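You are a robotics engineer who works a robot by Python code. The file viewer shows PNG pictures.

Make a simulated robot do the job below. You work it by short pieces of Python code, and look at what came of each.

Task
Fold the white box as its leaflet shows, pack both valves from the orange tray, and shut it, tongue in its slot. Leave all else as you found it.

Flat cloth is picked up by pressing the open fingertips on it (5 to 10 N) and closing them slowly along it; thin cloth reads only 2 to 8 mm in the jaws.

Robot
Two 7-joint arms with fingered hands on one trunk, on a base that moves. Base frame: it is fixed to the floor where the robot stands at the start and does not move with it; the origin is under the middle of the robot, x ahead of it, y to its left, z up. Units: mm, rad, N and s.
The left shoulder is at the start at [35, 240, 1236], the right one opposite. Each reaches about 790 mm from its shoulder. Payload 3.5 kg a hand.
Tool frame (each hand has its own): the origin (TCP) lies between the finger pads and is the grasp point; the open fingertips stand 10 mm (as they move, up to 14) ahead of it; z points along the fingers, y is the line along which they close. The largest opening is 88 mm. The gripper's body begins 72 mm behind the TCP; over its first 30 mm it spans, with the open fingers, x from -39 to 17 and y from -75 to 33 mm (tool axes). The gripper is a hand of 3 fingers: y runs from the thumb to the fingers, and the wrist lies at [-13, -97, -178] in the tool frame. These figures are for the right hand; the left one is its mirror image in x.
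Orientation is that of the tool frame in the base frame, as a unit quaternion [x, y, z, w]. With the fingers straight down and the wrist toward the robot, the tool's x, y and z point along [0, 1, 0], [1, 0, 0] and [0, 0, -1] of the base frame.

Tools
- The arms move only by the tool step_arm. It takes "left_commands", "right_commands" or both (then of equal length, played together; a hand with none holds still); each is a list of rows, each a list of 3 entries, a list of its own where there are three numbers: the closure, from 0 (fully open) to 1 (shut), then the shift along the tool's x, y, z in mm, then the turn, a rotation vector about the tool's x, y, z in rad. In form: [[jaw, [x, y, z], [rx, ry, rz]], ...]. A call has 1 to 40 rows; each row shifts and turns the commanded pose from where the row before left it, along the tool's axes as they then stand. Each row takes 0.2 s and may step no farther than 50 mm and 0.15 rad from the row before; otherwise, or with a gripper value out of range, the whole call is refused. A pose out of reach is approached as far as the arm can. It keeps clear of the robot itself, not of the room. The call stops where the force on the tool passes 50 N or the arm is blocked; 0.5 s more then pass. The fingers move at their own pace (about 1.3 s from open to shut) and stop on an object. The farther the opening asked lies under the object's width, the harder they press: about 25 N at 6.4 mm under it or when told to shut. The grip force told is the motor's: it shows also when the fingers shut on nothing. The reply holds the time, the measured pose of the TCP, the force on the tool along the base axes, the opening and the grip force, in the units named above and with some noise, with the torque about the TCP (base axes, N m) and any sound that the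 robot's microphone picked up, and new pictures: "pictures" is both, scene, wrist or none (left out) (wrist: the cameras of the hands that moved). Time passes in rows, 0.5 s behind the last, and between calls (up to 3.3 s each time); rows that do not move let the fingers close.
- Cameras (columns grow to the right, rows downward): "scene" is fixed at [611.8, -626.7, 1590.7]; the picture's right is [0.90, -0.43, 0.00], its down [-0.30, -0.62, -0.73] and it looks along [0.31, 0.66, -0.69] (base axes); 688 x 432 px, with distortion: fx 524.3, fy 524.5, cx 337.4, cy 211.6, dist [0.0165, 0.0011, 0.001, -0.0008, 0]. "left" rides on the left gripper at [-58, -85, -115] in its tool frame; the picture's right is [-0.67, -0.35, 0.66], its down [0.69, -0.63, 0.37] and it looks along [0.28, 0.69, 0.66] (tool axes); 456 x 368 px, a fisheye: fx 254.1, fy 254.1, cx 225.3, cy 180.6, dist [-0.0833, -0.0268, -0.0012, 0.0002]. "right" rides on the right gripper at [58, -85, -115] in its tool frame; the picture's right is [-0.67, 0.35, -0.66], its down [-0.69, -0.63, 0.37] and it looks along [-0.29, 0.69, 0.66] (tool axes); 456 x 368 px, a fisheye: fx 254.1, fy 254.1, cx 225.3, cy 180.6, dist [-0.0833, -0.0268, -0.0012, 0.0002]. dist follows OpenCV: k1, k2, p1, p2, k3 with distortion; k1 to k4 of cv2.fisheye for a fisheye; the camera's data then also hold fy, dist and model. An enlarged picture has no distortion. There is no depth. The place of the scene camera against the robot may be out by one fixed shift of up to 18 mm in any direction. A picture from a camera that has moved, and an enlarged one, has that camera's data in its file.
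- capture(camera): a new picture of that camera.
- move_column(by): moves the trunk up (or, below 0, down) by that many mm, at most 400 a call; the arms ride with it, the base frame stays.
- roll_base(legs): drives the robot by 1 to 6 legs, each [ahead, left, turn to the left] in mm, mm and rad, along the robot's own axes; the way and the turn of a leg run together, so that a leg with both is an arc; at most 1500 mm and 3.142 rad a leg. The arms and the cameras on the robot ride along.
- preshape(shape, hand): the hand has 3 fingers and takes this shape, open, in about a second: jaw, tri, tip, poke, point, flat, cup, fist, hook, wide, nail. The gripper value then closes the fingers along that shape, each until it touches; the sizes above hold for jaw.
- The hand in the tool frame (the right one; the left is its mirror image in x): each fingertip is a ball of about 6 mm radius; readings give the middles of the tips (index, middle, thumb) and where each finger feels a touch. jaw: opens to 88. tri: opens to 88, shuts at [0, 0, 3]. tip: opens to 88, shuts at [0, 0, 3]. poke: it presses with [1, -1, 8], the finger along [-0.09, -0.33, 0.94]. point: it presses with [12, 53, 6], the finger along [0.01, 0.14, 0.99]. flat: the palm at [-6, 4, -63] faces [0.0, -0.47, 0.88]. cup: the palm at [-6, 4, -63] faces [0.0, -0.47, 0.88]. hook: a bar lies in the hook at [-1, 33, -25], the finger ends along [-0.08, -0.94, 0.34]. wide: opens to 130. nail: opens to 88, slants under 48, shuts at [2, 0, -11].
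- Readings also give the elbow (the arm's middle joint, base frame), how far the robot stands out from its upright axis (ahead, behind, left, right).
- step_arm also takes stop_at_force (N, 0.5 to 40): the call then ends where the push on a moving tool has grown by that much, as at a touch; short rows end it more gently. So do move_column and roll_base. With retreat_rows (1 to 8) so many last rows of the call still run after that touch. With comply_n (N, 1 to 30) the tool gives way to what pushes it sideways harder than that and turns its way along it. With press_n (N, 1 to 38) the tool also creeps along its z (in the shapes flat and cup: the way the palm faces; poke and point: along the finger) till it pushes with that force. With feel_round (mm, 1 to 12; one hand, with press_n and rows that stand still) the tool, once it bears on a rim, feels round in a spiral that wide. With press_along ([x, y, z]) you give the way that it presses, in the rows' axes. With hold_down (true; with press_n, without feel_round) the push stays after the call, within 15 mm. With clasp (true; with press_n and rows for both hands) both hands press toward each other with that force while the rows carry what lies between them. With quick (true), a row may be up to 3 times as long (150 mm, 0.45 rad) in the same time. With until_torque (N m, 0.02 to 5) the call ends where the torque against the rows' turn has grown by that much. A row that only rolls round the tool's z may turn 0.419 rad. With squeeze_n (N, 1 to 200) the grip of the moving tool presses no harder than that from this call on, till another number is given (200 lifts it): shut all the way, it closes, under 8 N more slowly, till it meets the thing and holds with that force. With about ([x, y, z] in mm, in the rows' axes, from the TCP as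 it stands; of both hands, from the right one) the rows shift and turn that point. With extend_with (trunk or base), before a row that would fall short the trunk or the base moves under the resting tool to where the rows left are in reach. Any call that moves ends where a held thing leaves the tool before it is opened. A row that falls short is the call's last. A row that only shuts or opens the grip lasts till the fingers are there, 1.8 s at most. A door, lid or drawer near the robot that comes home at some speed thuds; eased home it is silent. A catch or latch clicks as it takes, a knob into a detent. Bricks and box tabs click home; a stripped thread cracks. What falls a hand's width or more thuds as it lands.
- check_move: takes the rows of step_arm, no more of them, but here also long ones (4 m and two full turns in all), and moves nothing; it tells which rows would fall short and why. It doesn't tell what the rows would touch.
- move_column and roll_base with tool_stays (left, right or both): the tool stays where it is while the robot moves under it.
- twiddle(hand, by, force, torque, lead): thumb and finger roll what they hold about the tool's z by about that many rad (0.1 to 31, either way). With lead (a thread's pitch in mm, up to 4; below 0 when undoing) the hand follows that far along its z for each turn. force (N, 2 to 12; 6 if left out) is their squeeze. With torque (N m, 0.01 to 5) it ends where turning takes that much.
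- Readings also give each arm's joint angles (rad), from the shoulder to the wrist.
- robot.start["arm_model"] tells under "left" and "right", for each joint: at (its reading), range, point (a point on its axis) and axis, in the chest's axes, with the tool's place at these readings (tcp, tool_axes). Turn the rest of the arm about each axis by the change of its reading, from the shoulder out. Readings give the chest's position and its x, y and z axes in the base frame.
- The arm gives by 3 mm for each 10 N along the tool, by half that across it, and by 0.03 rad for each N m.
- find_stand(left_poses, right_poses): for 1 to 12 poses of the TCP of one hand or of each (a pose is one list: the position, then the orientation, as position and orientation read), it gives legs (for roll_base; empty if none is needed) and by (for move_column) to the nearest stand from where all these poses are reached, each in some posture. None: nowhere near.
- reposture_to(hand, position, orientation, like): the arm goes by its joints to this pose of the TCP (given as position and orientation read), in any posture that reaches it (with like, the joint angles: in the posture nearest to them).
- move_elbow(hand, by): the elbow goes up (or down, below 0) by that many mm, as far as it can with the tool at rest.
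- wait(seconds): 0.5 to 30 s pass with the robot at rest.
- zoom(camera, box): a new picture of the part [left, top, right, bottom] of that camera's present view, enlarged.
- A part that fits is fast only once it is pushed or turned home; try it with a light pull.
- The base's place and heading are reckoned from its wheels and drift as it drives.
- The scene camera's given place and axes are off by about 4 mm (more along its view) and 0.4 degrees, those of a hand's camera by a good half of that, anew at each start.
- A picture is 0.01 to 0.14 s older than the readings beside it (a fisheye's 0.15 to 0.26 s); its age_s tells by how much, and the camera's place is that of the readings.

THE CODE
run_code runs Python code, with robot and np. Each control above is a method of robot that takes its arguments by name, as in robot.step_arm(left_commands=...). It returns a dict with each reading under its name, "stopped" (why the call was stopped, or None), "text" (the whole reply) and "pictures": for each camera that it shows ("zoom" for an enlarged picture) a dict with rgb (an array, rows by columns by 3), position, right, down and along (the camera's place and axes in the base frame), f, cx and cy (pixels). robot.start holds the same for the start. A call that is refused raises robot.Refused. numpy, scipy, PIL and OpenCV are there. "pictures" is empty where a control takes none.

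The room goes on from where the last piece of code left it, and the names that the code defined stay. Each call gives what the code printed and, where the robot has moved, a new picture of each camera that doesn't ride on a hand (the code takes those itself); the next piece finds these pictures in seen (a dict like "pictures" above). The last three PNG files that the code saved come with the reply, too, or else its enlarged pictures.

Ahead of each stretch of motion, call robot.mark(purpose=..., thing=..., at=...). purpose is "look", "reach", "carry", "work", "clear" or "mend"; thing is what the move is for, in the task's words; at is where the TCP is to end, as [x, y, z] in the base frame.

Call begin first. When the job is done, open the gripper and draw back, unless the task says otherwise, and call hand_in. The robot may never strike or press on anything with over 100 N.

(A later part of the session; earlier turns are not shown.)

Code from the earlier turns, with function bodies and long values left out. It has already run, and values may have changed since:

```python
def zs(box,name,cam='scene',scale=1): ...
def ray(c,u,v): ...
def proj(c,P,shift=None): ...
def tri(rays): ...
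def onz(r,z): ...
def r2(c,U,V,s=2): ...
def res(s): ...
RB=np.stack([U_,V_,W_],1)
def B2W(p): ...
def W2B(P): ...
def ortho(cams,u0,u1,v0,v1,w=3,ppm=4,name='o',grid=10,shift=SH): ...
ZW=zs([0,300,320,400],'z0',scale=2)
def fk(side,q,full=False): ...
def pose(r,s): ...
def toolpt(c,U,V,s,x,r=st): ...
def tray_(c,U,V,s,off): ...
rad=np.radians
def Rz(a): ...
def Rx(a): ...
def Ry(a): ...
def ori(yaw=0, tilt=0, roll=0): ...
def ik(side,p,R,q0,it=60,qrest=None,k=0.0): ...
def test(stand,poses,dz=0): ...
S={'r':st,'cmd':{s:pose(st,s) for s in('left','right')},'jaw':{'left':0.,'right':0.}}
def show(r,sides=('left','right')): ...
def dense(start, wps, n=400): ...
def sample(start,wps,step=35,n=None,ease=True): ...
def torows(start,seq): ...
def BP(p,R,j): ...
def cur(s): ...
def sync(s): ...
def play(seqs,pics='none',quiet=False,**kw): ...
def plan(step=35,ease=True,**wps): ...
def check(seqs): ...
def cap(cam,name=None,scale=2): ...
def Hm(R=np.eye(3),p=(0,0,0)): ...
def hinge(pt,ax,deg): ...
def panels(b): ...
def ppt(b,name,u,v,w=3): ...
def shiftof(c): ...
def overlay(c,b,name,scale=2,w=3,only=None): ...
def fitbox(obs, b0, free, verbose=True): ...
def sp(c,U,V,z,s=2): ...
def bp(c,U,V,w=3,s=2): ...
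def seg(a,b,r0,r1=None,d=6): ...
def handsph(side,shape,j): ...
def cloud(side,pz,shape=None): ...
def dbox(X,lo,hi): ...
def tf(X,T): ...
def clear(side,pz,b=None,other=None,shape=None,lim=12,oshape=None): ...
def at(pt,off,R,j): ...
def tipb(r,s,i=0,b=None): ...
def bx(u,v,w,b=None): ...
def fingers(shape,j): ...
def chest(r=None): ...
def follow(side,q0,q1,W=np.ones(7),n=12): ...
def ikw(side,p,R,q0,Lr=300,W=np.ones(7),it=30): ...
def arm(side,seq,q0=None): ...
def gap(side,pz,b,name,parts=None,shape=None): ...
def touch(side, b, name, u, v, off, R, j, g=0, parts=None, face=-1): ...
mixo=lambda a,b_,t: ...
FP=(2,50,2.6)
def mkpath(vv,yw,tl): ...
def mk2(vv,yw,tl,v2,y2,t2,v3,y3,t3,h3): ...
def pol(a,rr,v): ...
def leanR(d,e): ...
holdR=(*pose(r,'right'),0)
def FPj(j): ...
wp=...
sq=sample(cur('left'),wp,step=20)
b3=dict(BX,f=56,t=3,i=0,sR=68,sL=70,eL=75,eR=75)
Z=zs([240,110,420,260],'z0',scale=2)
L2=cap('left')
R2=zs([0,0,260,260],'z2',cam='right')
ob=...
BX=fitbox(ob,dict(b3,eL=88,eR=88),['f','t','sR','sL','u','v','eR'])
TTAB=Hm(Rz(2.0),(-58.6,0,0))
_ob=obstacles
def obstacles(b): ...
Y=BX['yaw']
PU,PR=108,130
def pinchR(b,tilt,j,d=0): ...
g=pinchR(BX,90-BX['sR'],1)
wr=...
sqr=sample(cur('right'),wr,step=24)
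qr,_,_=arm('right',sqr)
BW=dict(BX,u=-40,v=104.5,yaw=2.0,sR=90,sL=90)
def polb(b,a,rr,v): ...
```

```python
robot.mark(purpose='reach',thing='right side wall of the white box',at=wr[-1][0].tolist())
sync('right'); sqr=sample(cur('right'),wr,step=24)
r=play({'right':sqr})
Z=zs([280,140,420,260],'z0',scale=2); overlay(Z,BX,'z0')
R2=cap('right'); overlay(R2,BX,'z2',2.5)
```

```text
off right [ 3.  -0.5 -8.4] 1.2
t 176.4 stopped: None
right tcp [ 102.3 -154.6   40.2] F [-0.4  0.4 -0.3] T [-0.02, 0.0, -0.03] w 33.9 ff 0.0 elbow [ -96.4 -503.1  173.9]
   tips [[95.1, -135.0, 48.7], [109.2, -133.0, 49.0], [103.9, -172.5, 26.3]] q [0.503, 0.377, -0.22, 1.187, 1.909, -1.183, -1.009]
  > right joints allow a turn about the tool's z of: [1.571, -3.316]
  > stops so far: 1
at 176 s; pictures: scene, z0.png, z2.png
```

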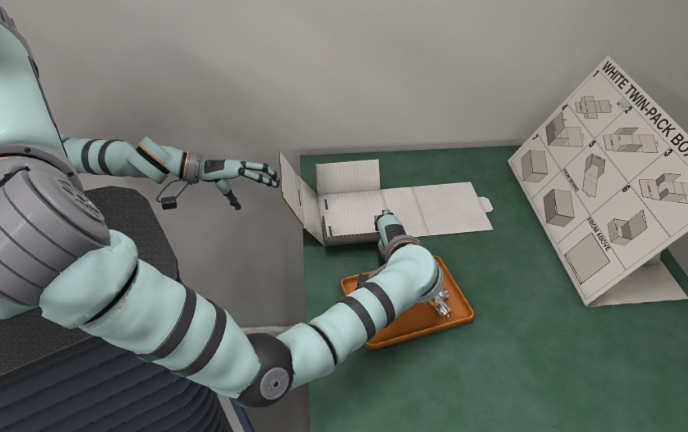

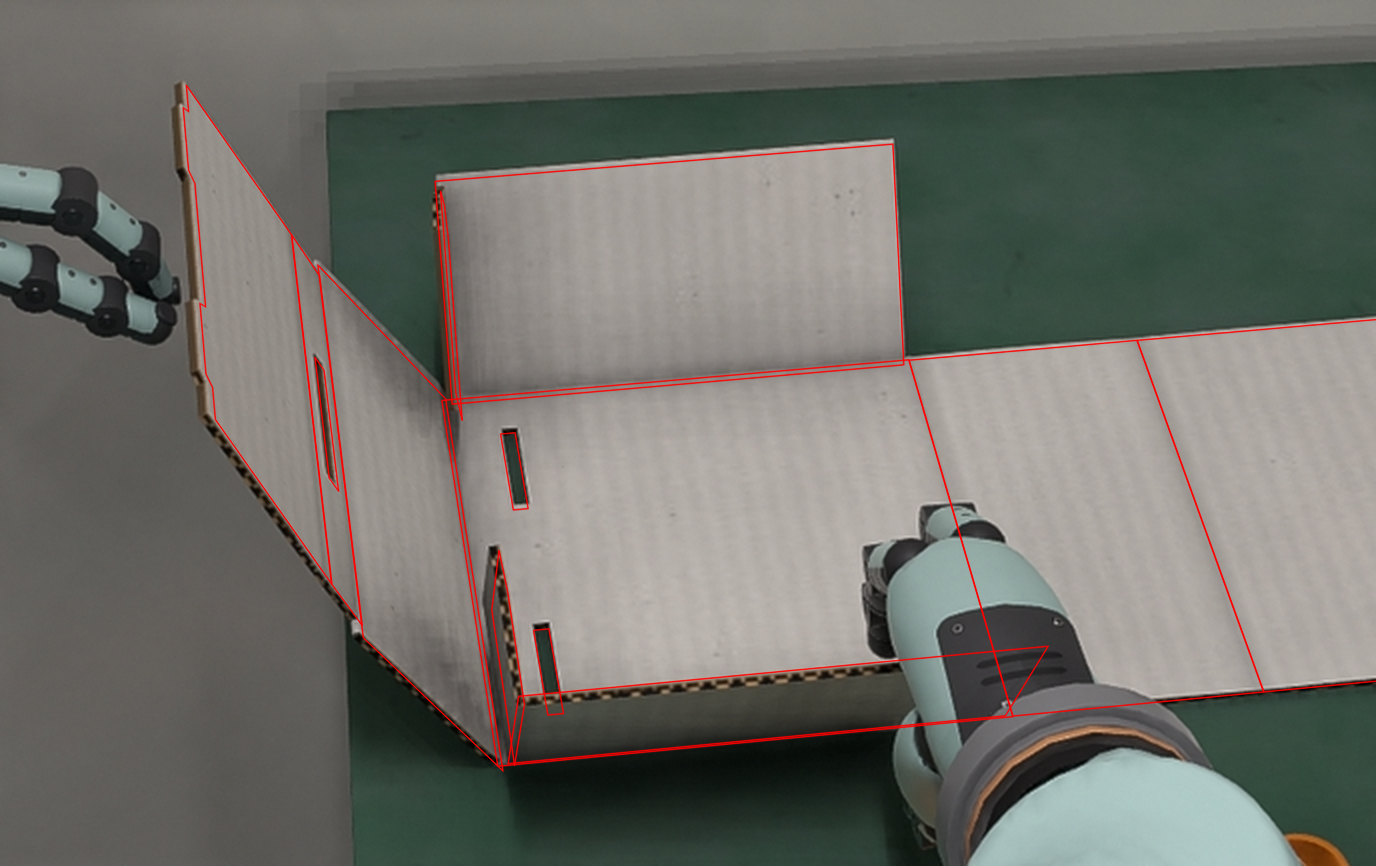

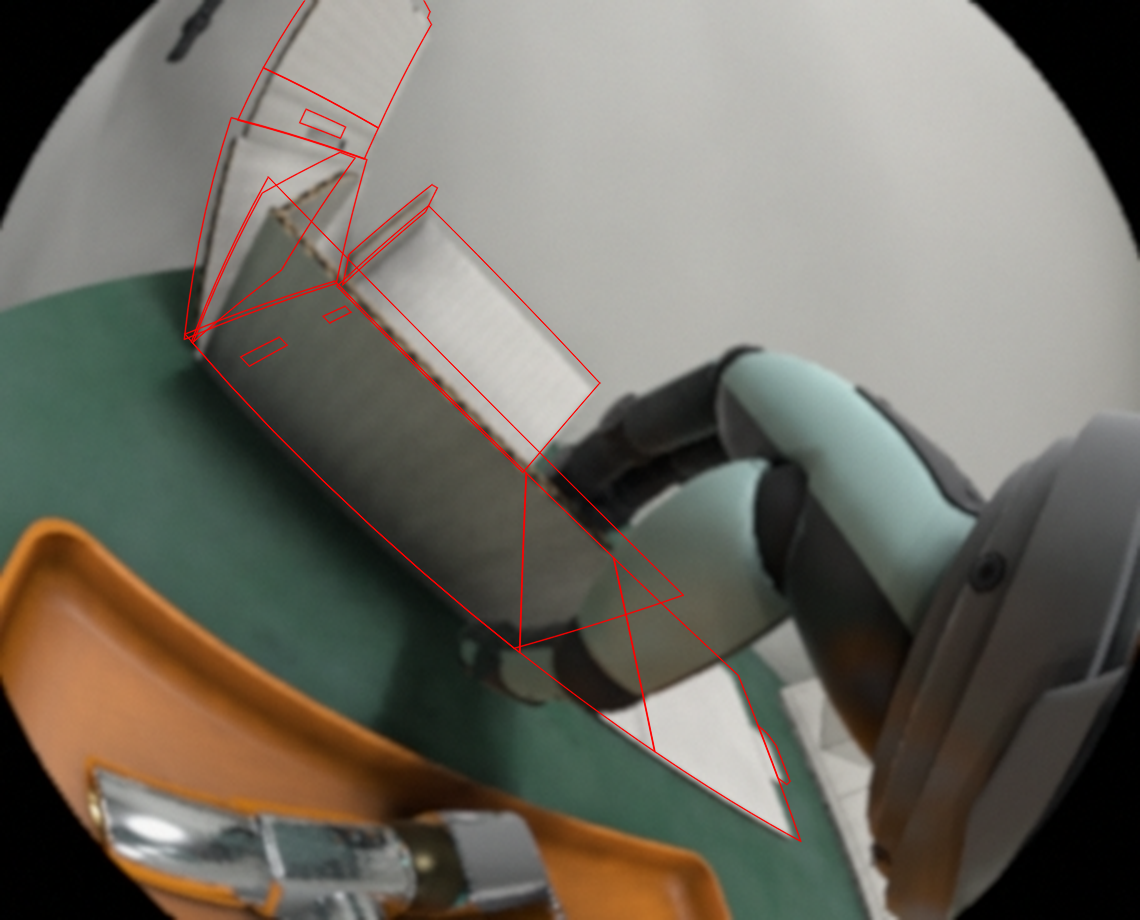

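```python
sync('right'); BX['sR']=60.; BX['v']=-61.5
PR=128
g=pinchR(BX,29,1)
sq=sample(cur('right'),[(g[0],g[1],0.85)],n=3,ease=False)+[g]*3
robot.mark(purpose='reach',thing='right side wall of the white box',at=g[0].tolist())
r=play({'right':sq},squeeze_n=15)
B1=dict(BX,u=-40,v=60,yaw=2.3)
g1=pinchR(B1,27,1); g1=(g1[0]+[0,0,0.5],g1[1],1)
l0=at(polb(B1,49,130,18),FP,ori(2+28,34),0)
sq=plan(right=[g1],left=[l0],step=14)
arm('left',sq['left']);arm('right',sq['right']); print(len(sq['left']),clear('left',l0,B1,g1))
if r['right_grip_width']>0.3 or 'right_touch' in r:
    robot.mark(purpose='carry',thing='white box',at=g1[0].tolist())
    r=play(sq)
Z=zs([260,100,420,230],'z0',scale=2); overlay(Z,B1,'z0')
R2=cap('right'); overlay(R2,B1,'z2',2.5)
L2=cap('left'); overlay(L2,B1,'z1',2.5)
```

```text
t 179.0 stopped: None
right tcp [  97.6 -153.9   46.7] F [ 0.2 -0.1 -0.2] T [0.02, -0.02, 0.0] w 4.2 ff 15.0 elbow [ -94.3 -508.1  173.3]
   tips [[91.7, -145.8, 49.2], [106.6, -144.4, 48.1], [97.0, -156.2, 44.9]] q [0.501, 0.398, -0.25, 1.248, 1.859, -1.168, -0.932]
  > left_mean force: [0.33, 0.08, -0.11]
  > right_mean force: [0.07, 0.15, -0.2]
  > right_touch: [[6.1, 3.8, 1.9], [-9.6, 4.1, 2.7], [0.2, 0.6, 1.1]]
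  > right joints allow a turn about the tool's z of: [1.571, -3.316]
  > stops so far: 1
left elbow max v 27 min w 132 end [-612.1  -36.1  131.9] wrist max v -28 end [-327.   -27.6  167. ] err 0 q [-0.21, 0.34, -0.43, 2.18, -0.32, -0.87, 1.01]
right elbow max v -423 min w 176 end [ -92.5 -423.4  188.9] wrist max v -204 end [  91.3 -204.2  161.2] err 0 q [0.68, 0.19, -0.36, 1.06, 1.58, -0.94, -0.84]
14 
  off right [-2.9 -0.7 -0.3] 0.4
t 182.7 stopped: None
right tcp [ 69.2 -38.6  46.3] F [0.6 0.3 2. ] T [0.0, -0.01, 0.02] w 4.3 ff 15.5 elbow [ -88.3 -429.7  187.8]
   tips [[63.4, -30.5, 48.6], [78.8, -30.8, 48.0], [68.5, -40.9, 44.6]] q [0.675, 0.22, -0.412, 1.1, 1.592, -0.918, -0.822]
left tcp [-165.4   49.6   73.8] F [ 0.6  0.2 -0.1] T [0.02, -0.01, -0.01] w 82.6 ff 0.0 elbow [-612.8  -38.4  129.7]
   tips [[-126.7, 66.5, 99.4], [-132.6, 79.3, 99.2], [-201.1, 27.7, 45.0]] q [-0.216, 0.34, -0.435, 2.201, -0.319, -0.887, 1.011]
  > right_touch: [[5.3, 4.6, 1.5], [-10.6, 2.8, 1.2], [0.0, 1.6, 2.3]]
  > left joints allow a turn about the tool's z of: [2.269, -0.524]
  > right joints allow a turn about the tool's z of: [1.047, -0.698]
  > stops so far: 1
at 183 s; pictures: scene, z0.png, z2.png, z1.png
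```

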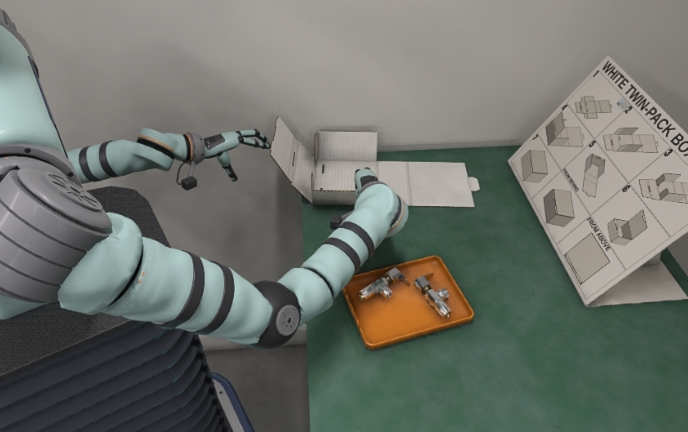

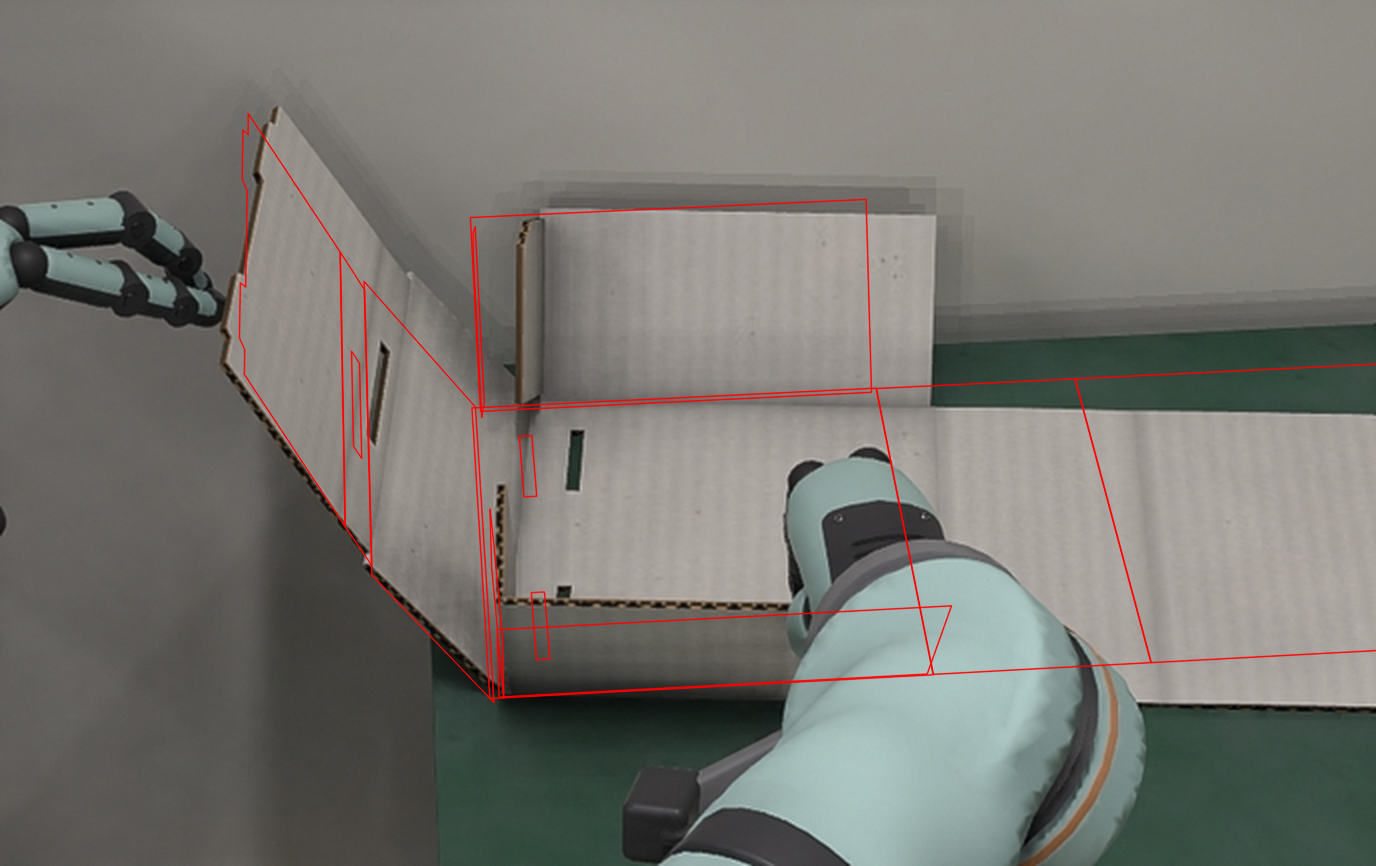

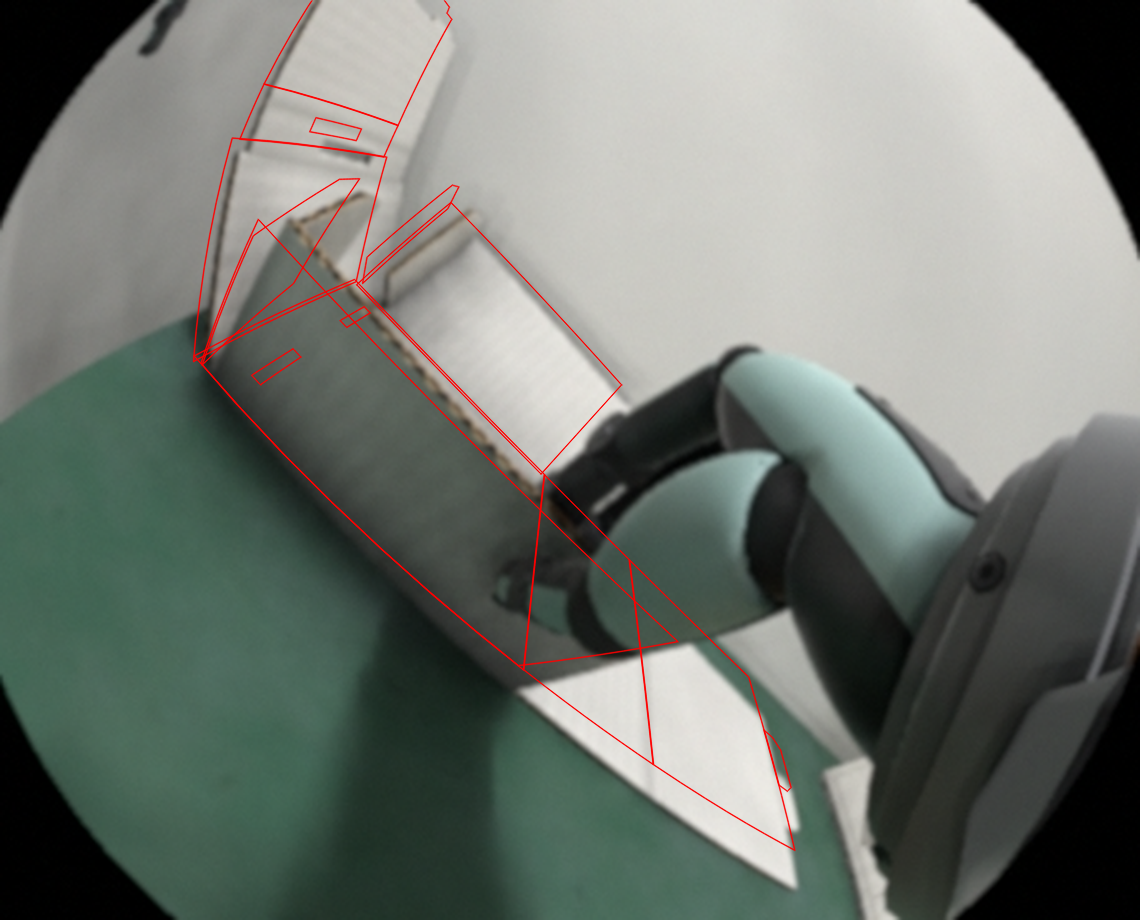

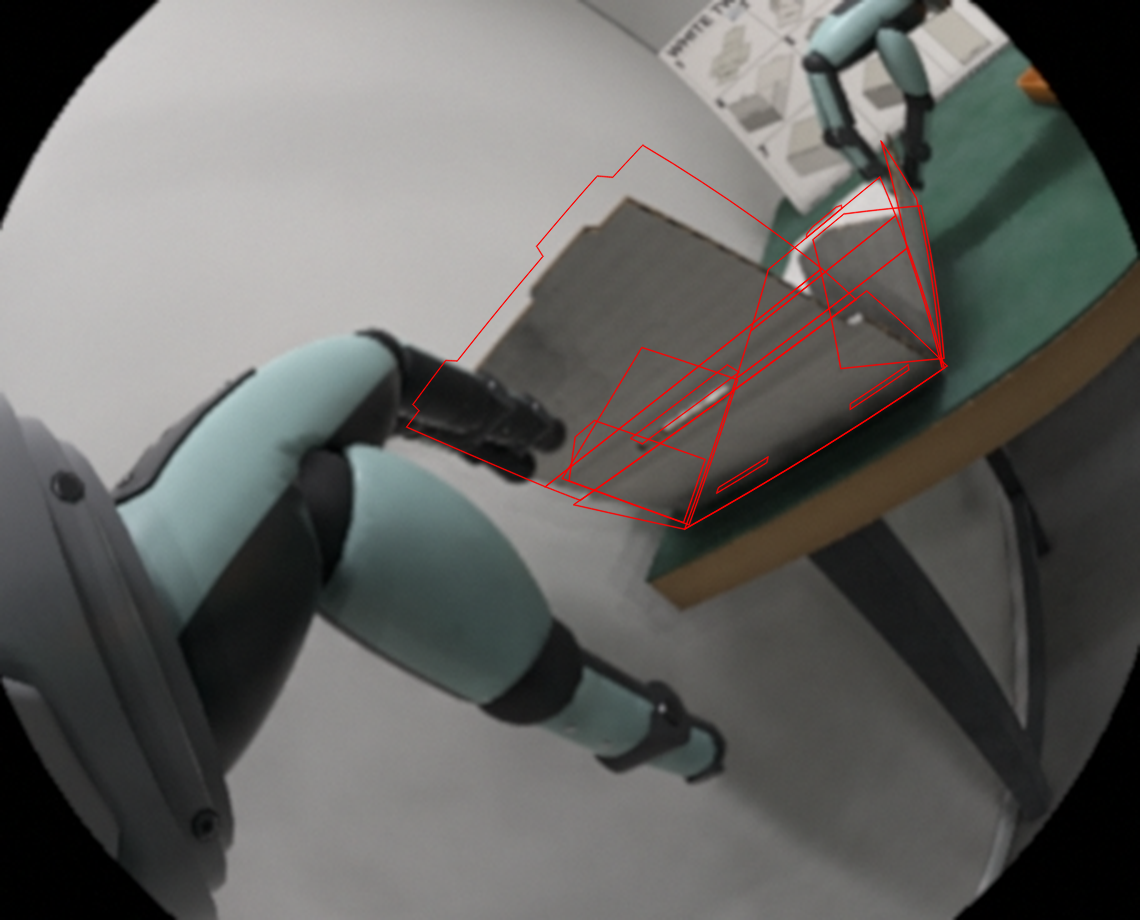

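```python
ob=[(Z,2,575,460,'base',15.2,42.1,3),(Z,2,936,213,'sL',139.7,144.8,1.5),(Z,2,540,210,'sL',0,144.8,1.5),(Z,2,932,406,'base',139.7,76.5,3),(Z,2,500,601,'sR',0,-144.8,1.5),(Z,2,280,107,'i',-152,70.2,3),(Z,2,379,393,'t',-78.3,0,3),(Z,2,368,567,'f',-70.2,-77.8,1.5),(Z,2,1370,414,'base',310,76.3,3)][:-1]
ob+=[(L2,2.5,628,199,'i',-152,-70.2,0),(L2,2.5,695,408,'t',-78.3,0,0)]
B2=fitbox(ob,dict(B1,yaw=-4),['u','v','yaw','f','t','sR','sL'])
r=S['r']; p,R=pose(r,'right'); T=panels(B2)['sR'][0]; pin=T[:3,:3].T@(W2B(p)-T[:3,3]); print('pinch on wall',pin)
PU,PR=pin[0],-pin[1]
BW=dict(B2,u=-38,v=104.5,yaw=2.0,sR=90,sL=90)
wp=[pinchR(dict(BW,v=85,yaw=0,sR=74),24,1),pinchR(dict(BW,v=100,yaw=2,sR=82),20,1),pinchR(BW,17,1)]
print([W2B(w_[0]) for w_ in wp],W2B(S['cmd']['right'][0])); arm('right',sample(cur('right'),wp))
```

```text
{'u': -27.39, 'v': 62.01, 'yaw': -3.62, 'sR': 67.78, 'sL': 55.24, 'eL': 88, 'eR': 88.08, 'f': 53.95, 't': 6.73, 'i': 0} res [1.3 1.4 0.6 0.9 0.6 1.  1.7 1.4 0.5 5.3]
pinch on wall [ 102.7 -124.7    2. ]
[array([64.7, -4.8, 47.8]), array([67.5, 20.4, 49.2]), array([67.3, 31.6, 49.7])] [ 72.  -37.8  46.6]
right elbow max v -343 min w 199 end [ -77.5 -342.8  247.5] wrist max v -112 end [  85.  -112.5  191.6] err 0 q [0.97, 0.06, -0.48, 0.69, 1.46, -0.88, -0.73]
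at 183 s; pictures: none, as the robot has not moved
```

```python
wp=[(w_[0]+RB@np.array([2,0,0.6]),w_[1],1) for w_ in wp]; wp[-1]=(wp[-1][0]+RB@np.array([0,-1,0.]),wp[-1][1],1)
sq=sample(cur('right'),wp,step=8); sq+=[sq[-1]]*3
robot.mark(purpose='work',thing='side walls of the white box',at=sq[-1][0].tolist())
r=play({'right':sq},stop_at_force=6)
Z=zs([270,90,410,210],'z0',scale=2); overlay(Z,BW,'z0')
R2=cap('right'); overlay(R2,BW,'z2',2.5)
L2=zs([200,20,420,240],'z1',cam='left'); overlay(L2,BW,'z1',2.5)
```

```text
t 185.5 stopped: stopped in row 8 (right hand): the force on the tool changed by as much as was asked; the commanded pose now lies on the row's line, as far along as the tool got
right tcp [66.4  5.5 51.2] F [ 3.1 -1.1  3.6] T [-0.02, -0.02, 0.01] w 4.0 ff 14.6 elbow [ -82.7 -390.4  211.9]
   tips [[62.0, 13.8, 52.4], [75.2, 13.3, 51.2], [66.3, 3.4, 49.2]] q [0.81, 0.141, -0.473, 0.955, 1.454, -0.869, -0.689]
  > right_touch: [[4.0, 5.0, 0.5], [-8.6, 3.8, 2.8], [-0.6, 1.2, 2.1]]
  > right joints allow a turn about the tool's z of: [1.047, -0.524]
  > stops so far: 1
  > stopped in row 8 (right hand): the force on the tool changed by as much as was asked; the commanded pose now lies on the row's line, as far along as the tool got
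at 186 s; pictures: scene, z0.png, z2.png, z1.png
```

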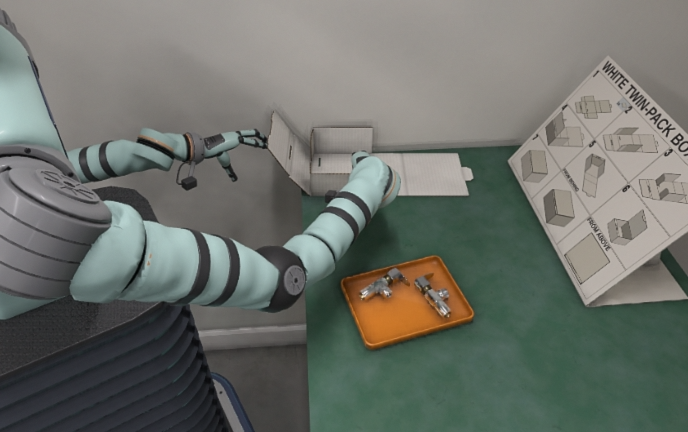

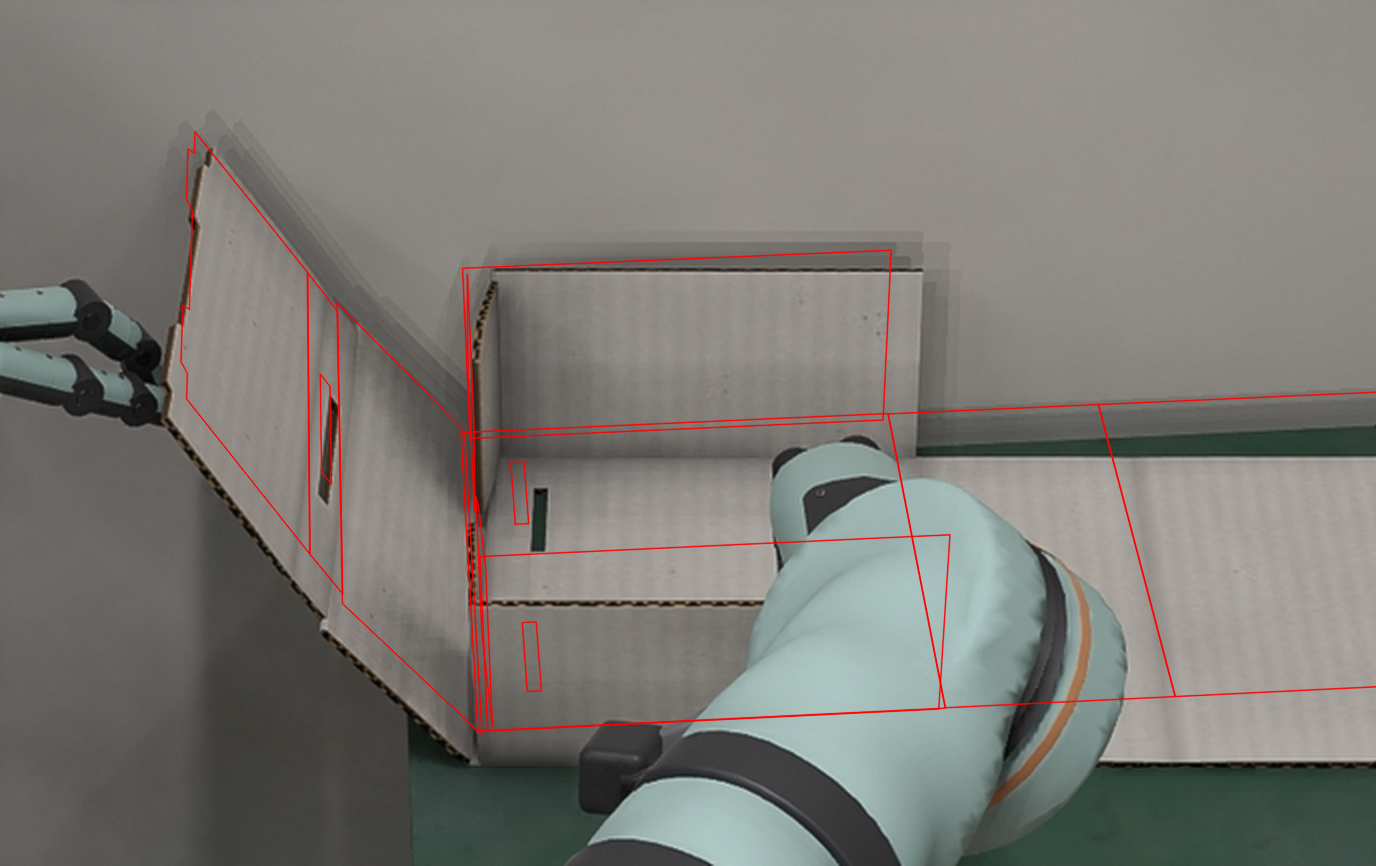

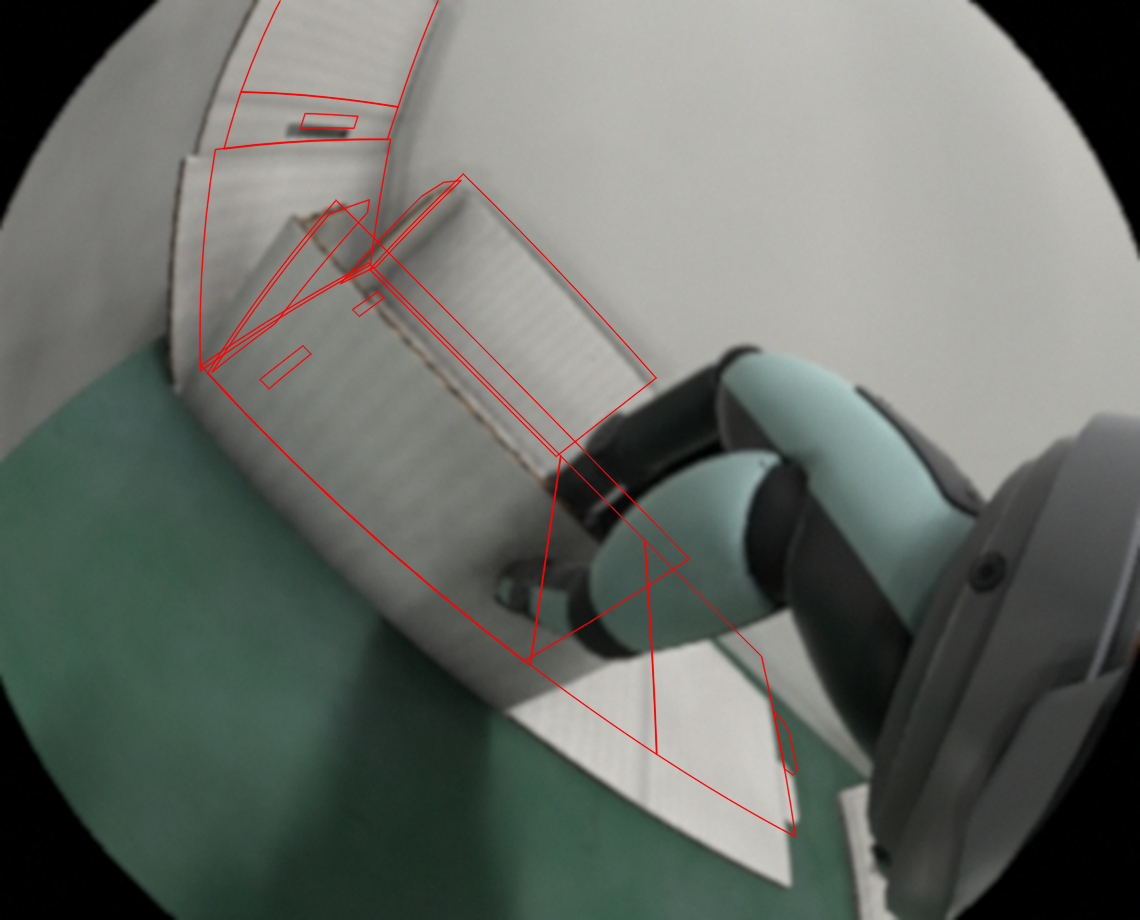

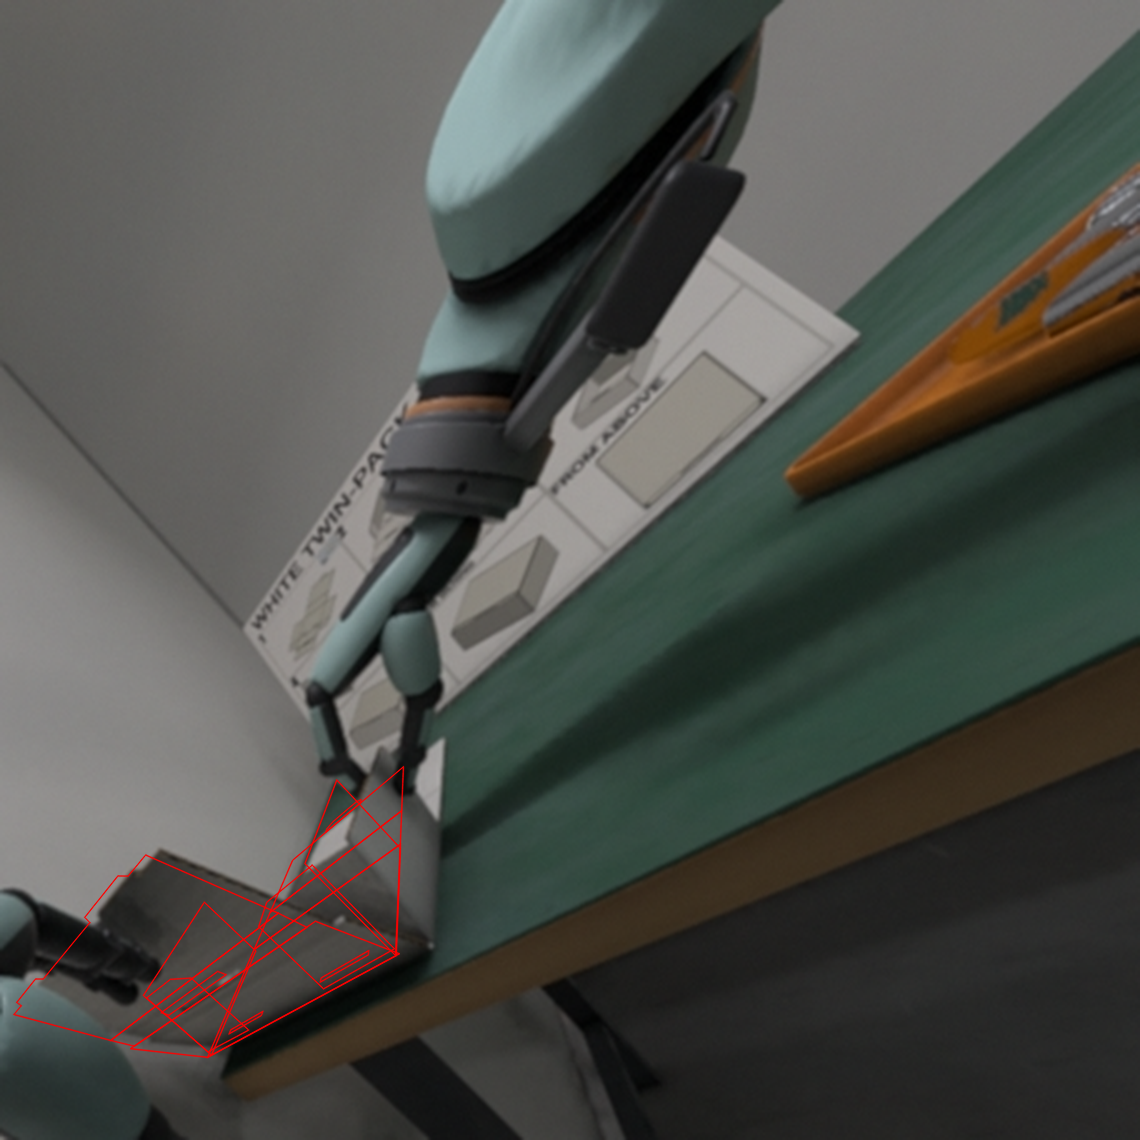

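```python
ob=[(Z,2,539,520,'base',15.2,42.1,3),(Z,2,922,270,'sL',139.7,144.8,1.5),(Z,2,495,269,'sL',0,144.8,1.5),(Z,2,917,457,'base',139.7,76.5,3),(Z,2,473,603,'sR',0,-144.8,1.5),(Z,2,213,149,'i',-152,70.2,3),(Z,2,329,449,'t',-78.3,0,3),(Z,2,322,630,'f',-70.2,-77.8,1.5),(Z,2,474,765,'base',-3,-77.8,0)]
B2=fitbox(ob,dict(B2,v=85,sR=88,sL=70),['u','v','yaw','f','t','sR','sL'])
print('left top corners',ppt(B2,'sL',0,144.8,0),ppt(B2,'sL',139.7,144.8,0))
r=S['r']; p,R=pose(r,'right'); T=panels(B2)['sR'][0]; pin=T[:3,:3].T@(W2B(p)-T[:3,3]); print('pinch on wall',pin, W2B(p), (RB.T@R).round(2))
```

```text
{'u': -34.09, 'v': 91.58, 'yaw': -2.36, 'sR': 84.1, 'sL': 80.09, 'eL': 88, 'eR': 88.08, 'f': 51.51, 't': 8.28, 'i': 0} res [1.  0.7 0.5 0.8 0.3 0.1 0.5 0.4 1.3]
left top corners [-30.4 181.2  68.5] [109.2 175.5  68.5]
pinch on wall [ 104.  -126.5    1.3] [66.4  5.5 51.2] [[-1.  -0.  -0. ]
 [-0.   0.9  0.4]
 [ 0.   0.4 -0.9]]
at 186 s; pictures: none, as the robot has not moved
```

```python
p0,R0_,_=cur('right')
def rel(du,dv,dw,dy,dt): return (p0+RB@np.array([du,dv,dw]),Rz(dy)@R0_@Rx(dt),1)
sq=sample(cur('right'),[rel(1,5,1.6,2,1),rel(1.5,23.5,2.0,5,5)],n=8); sq+=[sq[-1]]*3
check({'right':sq})
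robot.mark(purpose='work',thing='side walls of the white box',at=sq[-1][0].tolist())
r=play({'right':sq},stop_at_force=8)
BW=dict(B2,u=-37,v=103,yaw=2.0,sR=90,sL=90)
Z=zs([270,90,410,210],'z0',scale=2); overlay(Z,BW,'z0')
R2=cap('right'); overlay(R2,BW,'z2',2.5)
L2=zs([200,60,380,240],'z1',cam='left'); overlay(L2,BW,'z1',2.5)
```

```text
every row is in reach
right fingertips at the last pose, as now bent (base frame): [[1035.0, 163.0, 871.0], [1047.0, 159.0, 869.0], [1036.0, 152.0, 868.0]]
  off right [-0.9  1.4 -2.4] 0.4
t 187.9 stopped: None
right tcp [67.1 30.4 50.8] F [-0.1 -1.7  3.4] T [-0.06, 0.01, 0.01] w 3.4 ff 15.3 elbow [ -72.3 -339.9  250.3]
   tips [[61.9, 38.3, 51.2], [75.1, 38.9, 50.1], [66.8, 27.9, 48.2]] q [0.995, 0.056, -0.457, 0.653, 1.545, -0.953, -0.812]
  > left_mean force: [-0.2, -0.1, 0.02]
  > right_mean force: [-1.09, -1.76, 3.16]
  > right_touch: [[3.9, 5.0, 1.1], [-8.5, 2.3, 1.6], [-0.3, 0.1, 3.2]]
  > right joints allow a turn about the tool's z of: [1.396, -0.175]
  > stops so far: 1
at 188 s; pictures: scene, z0.png, z2.png, z1.png
```

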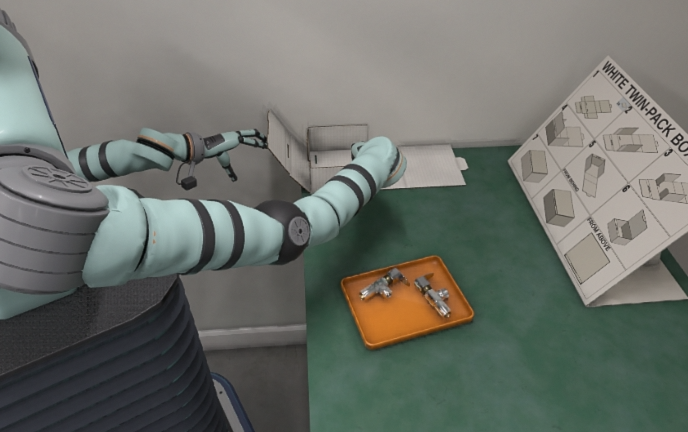

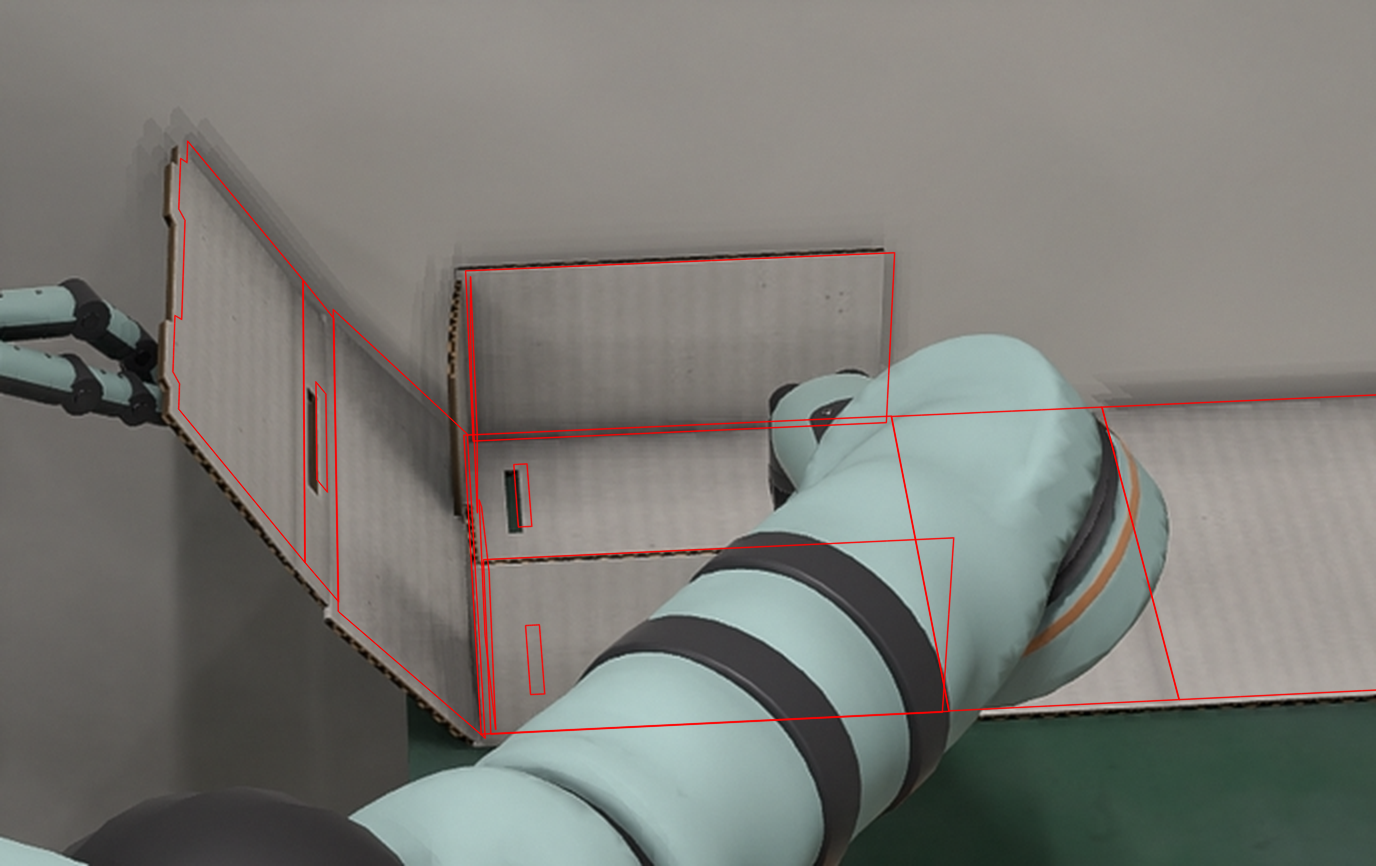

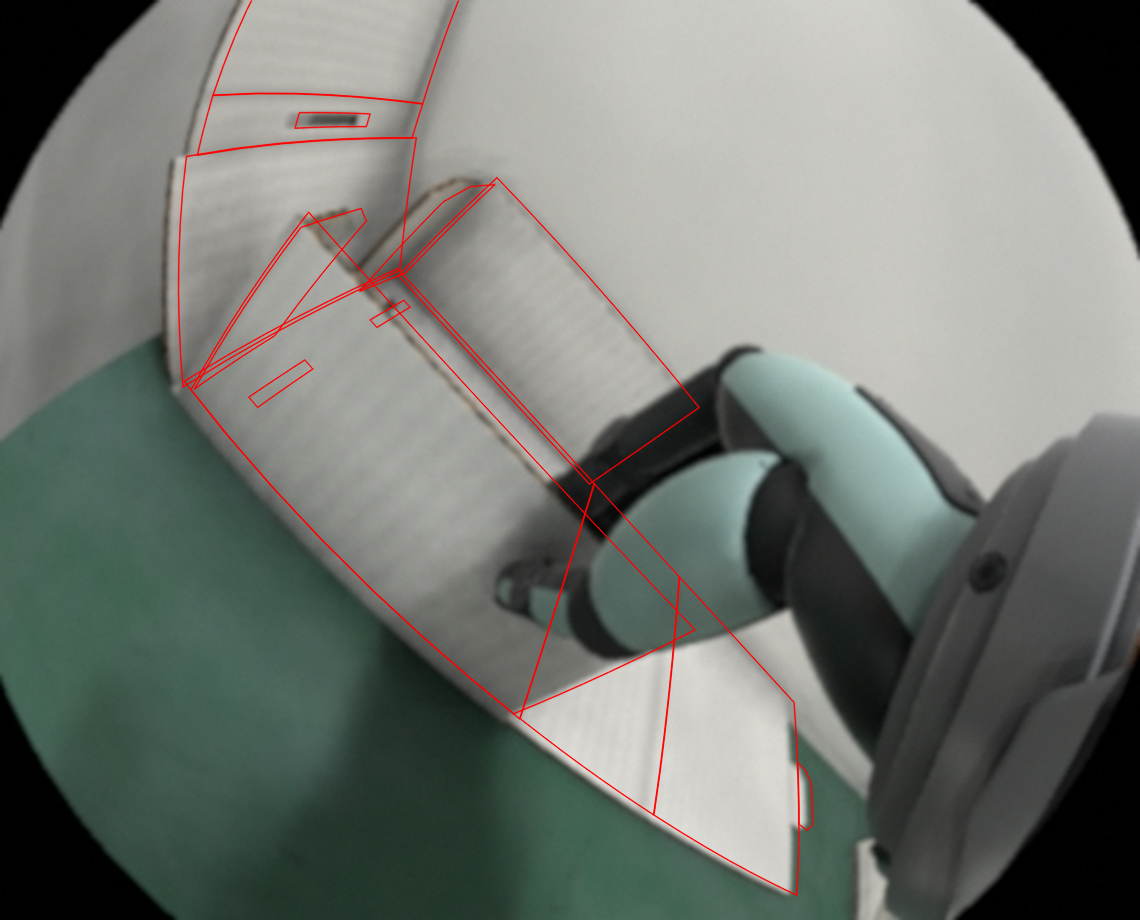

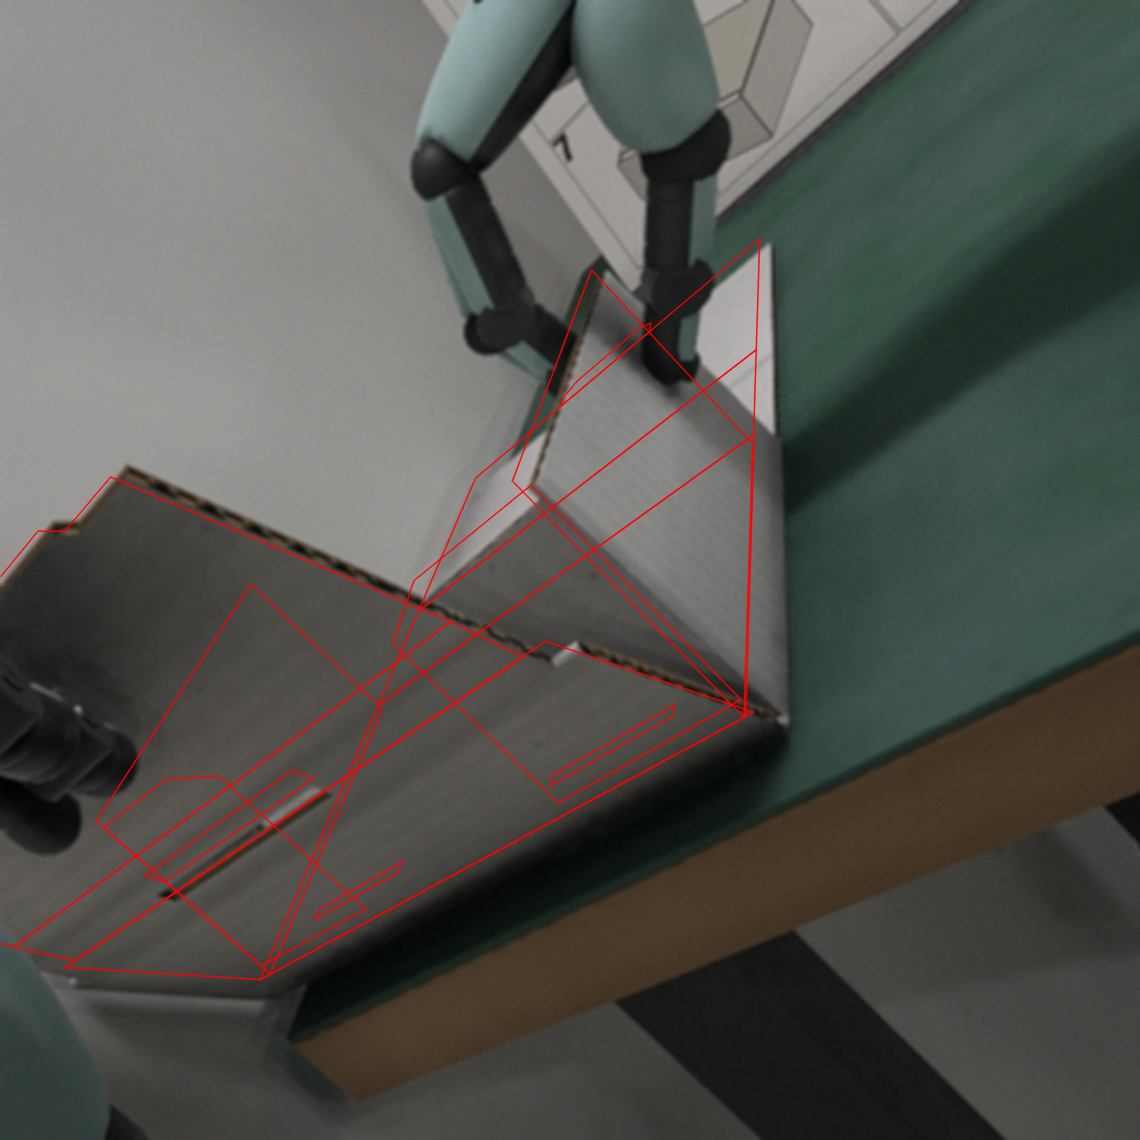

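```python
ob=[(Z,2,513,501,'base',15.2,42.1,3),(Z,2,884,249,'sL',139.7,144.8,1.5),(Z,2,457,268,'sL',0,144.8,1.5),(Z,2,473,562,'sR',0,-144.8,1.5),(Z,2,178,146,'i',-152,70.2,3),(Z,2,313,440,'t',-78.3,0,3),(Z,2,327,618,'f',-70.2,-77.8,1.5),(Z,2,478,746,'base',-3,-77.8,0)]
B2=fitbox(ob,dict(BW),['u','v','yaw','f','t','sR','sL'])
ob2=[(L2,2.5,533,487,'sR',0,-144.8,1.5),(L2,2.5,606,271,'sR',139.7,-144.8,1.5),(L2,2.5,786,722,'base',-3,-77.8,1),(L2,2.5,779,436,'base',141,-77,1),(L2,2.5,772,243,'base',347.2,-76.3,3),(L2,2.5,127,467,'i',-152,-70.2,1.5),(L2,2.5,246,843,'t',-78.3,0,0)]
fitbox(ob2,B2,['u','v','yaw','f','t','sR','w'])
B2=fitbox(ob+ob2,B2,['u','v','yaw','f','t','sR','sL'])
Y=B2['yaw']; holdR=(*pose(S['r'],'right'),1)
VV=-18
wp=[at(polb(B2,60,130,-8),FP,ori(Y+27,37),0),at(polb(B2,82,130,VV),FP,ori(Y+25,38),0),at(ppt(B2,'base',10,VV,135),FP,ori(Y+24,37),0),at(ppt(B2,'base',33,VV,127),FP,ori(Y+22,34),0),at(ppt(B2,'base',52,VV,108),FPj(.05),ori(Y+20,29),.05)]
sq=sample(cur('left'),wp,step=13); q,E,Wr=arm('left',sq); print(E[:,1].round(0)); print([clear('left',c,None,holdR,lim=25) for c in sq[::3]]); check({'left':sq})
```

```text
{'u': -39.37, 'v': 100.86, 'yaw': 2.31, 'sR': 92.04, 'sL': 88.36, 'eL': 88, 'eR': 88.08, 'f': 51.58, 't': 8.15, 'i': 0} res [0.9 0.2 0.4 0.9 0.3 0.1 0.2 1.3]
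{'u': -39.22, 'v': 98.74, 'yaw': 2.2, 'sR': 92.13, 'sL': 88.36, 'eL': 88, 'eR': 88.08, 'f': 52.71, 't': 8.42, 'i': 0, 'w': -2.9} res [0.3 0.3 0.6 1.  1.7 1.3 0.8]
{'u': -39.71, 'v': 98.75, 'yaw': 2.14, 'sR': 92.28, 'sL': 86.32, 'eL': 88, 'eR': 88.08, 'f': 52.06, 't': 7.75, 'i': 0} res [0.6 0.1 0.5 1.1 0.4 0.9 1.1 2.7 2.8 2.7 1.8 1.9 4.4 1.  3. ]
left elbow max v 29 min w 123 end [-470.1   29.   137.8] wrist max v 12 end [-189.2   11.9  195.7] err 0 q [0.28, 0.32, -0.45, 1.83, 0.07, -1.0, 0.9]
[-34. -30. -25. -20. -15. -13. -12.  -9.  -5.  -1.   6.  14.  21.  25.  28.  29.]
['', '', '', '', 'index-o.index:53', 'index-o.index:44']
every row is in reach
left fingertips at the last pose, as now bent (base frame): [[1008.0, 217.0, 929.0], [1009.0, 230.0, 929.0], [921.0, 223.0, 882.0]]
at 188 s; pictures: scene
```

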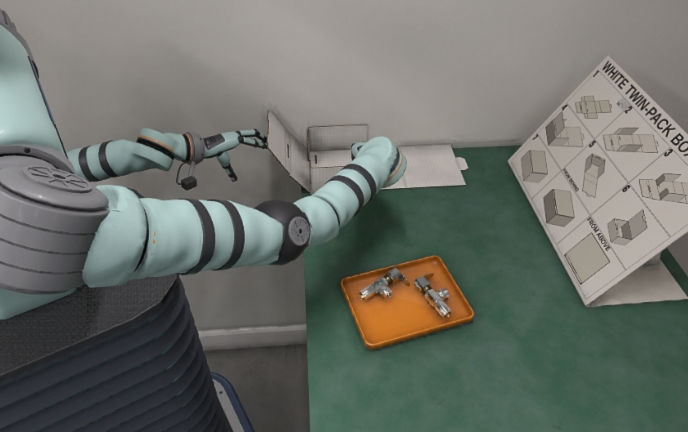

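```python
p0,R0_,_=cur('right')
gr=(p0+RB@np.array([0,-2.2,-2.2]),R0_,1)
seqR=sample(cur('right'),[gr],n=3,ease=False); seqR+=[gr]*(len(sq)+2-3)
robot.mark(purpose='work',thing='front wall of the white box',at=sq[-1][0].tolist())
r=play({'left':sq+[sq[-1]]*2,'right':seqR},stop_at_force=12)
B3=dict(B2,v=100.3,f=90,t=50,i=15,sR=90,sL=88)
Z=zs([270,90,410,210],'z0',scale=2); overlay(Z,B3,'z0')
R2=cap('right'); overlay(R2,B3,'z2',2.5)
L2=cap('left'); overlay(L2,B3,'z1',2.5)
```

```text
t 195.3 stopped: None
left tcp [-27.3  65.2  87.1] F [0.5 0.  2.7] T [0.04, -0.09, -0.01] w 79.3 ff 0.0 elbow [-472.9   25.3  130.6]
   tips [[12.5, 76.6, 106.3], [9.3, 90.2, 107.8], [-66.0, 48.4, 61.6]] q [0.264, 0.304, -0.435, 1.854, 0.058, -1.012, 0.885]
right tcp [67.1 28.5 50.4] F [ 1.6 -0.9  6.8] T [-0.01, -0.0, -0.01] w 3.6 ff 15.2 elbow [ -74.4 -342.4  252. ]
   tips [[61.0, 36.0, 51.3], [74.9, 37.0, 48.7], [66.5, 26.3, 47.8]] q [0.986, 0.061, -0.459, 0.667, 1.541, -0.953, -0.808]
  > left_mean force: [0.22, -0.3, 2.23]
  > left_touch: [[-5.2, 45.9, 7.5], -, -]
  > right_mean force: [1.74, -1.18, 7.06]
  > right_touch: [[4.5, 3.1, 1.0], [-8.4, 2.3, 2.1], [1.8, 0.4, 3.5]]
  > left joints allow a turn about the tool's z of: [1.222, -0.524]
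  > right joints allow a turn about the tool's z of: [1.396, -0.175]
  > stops so far: 1
at 195 s; pictures: scene, z0.png, z2.png, z1.png
```

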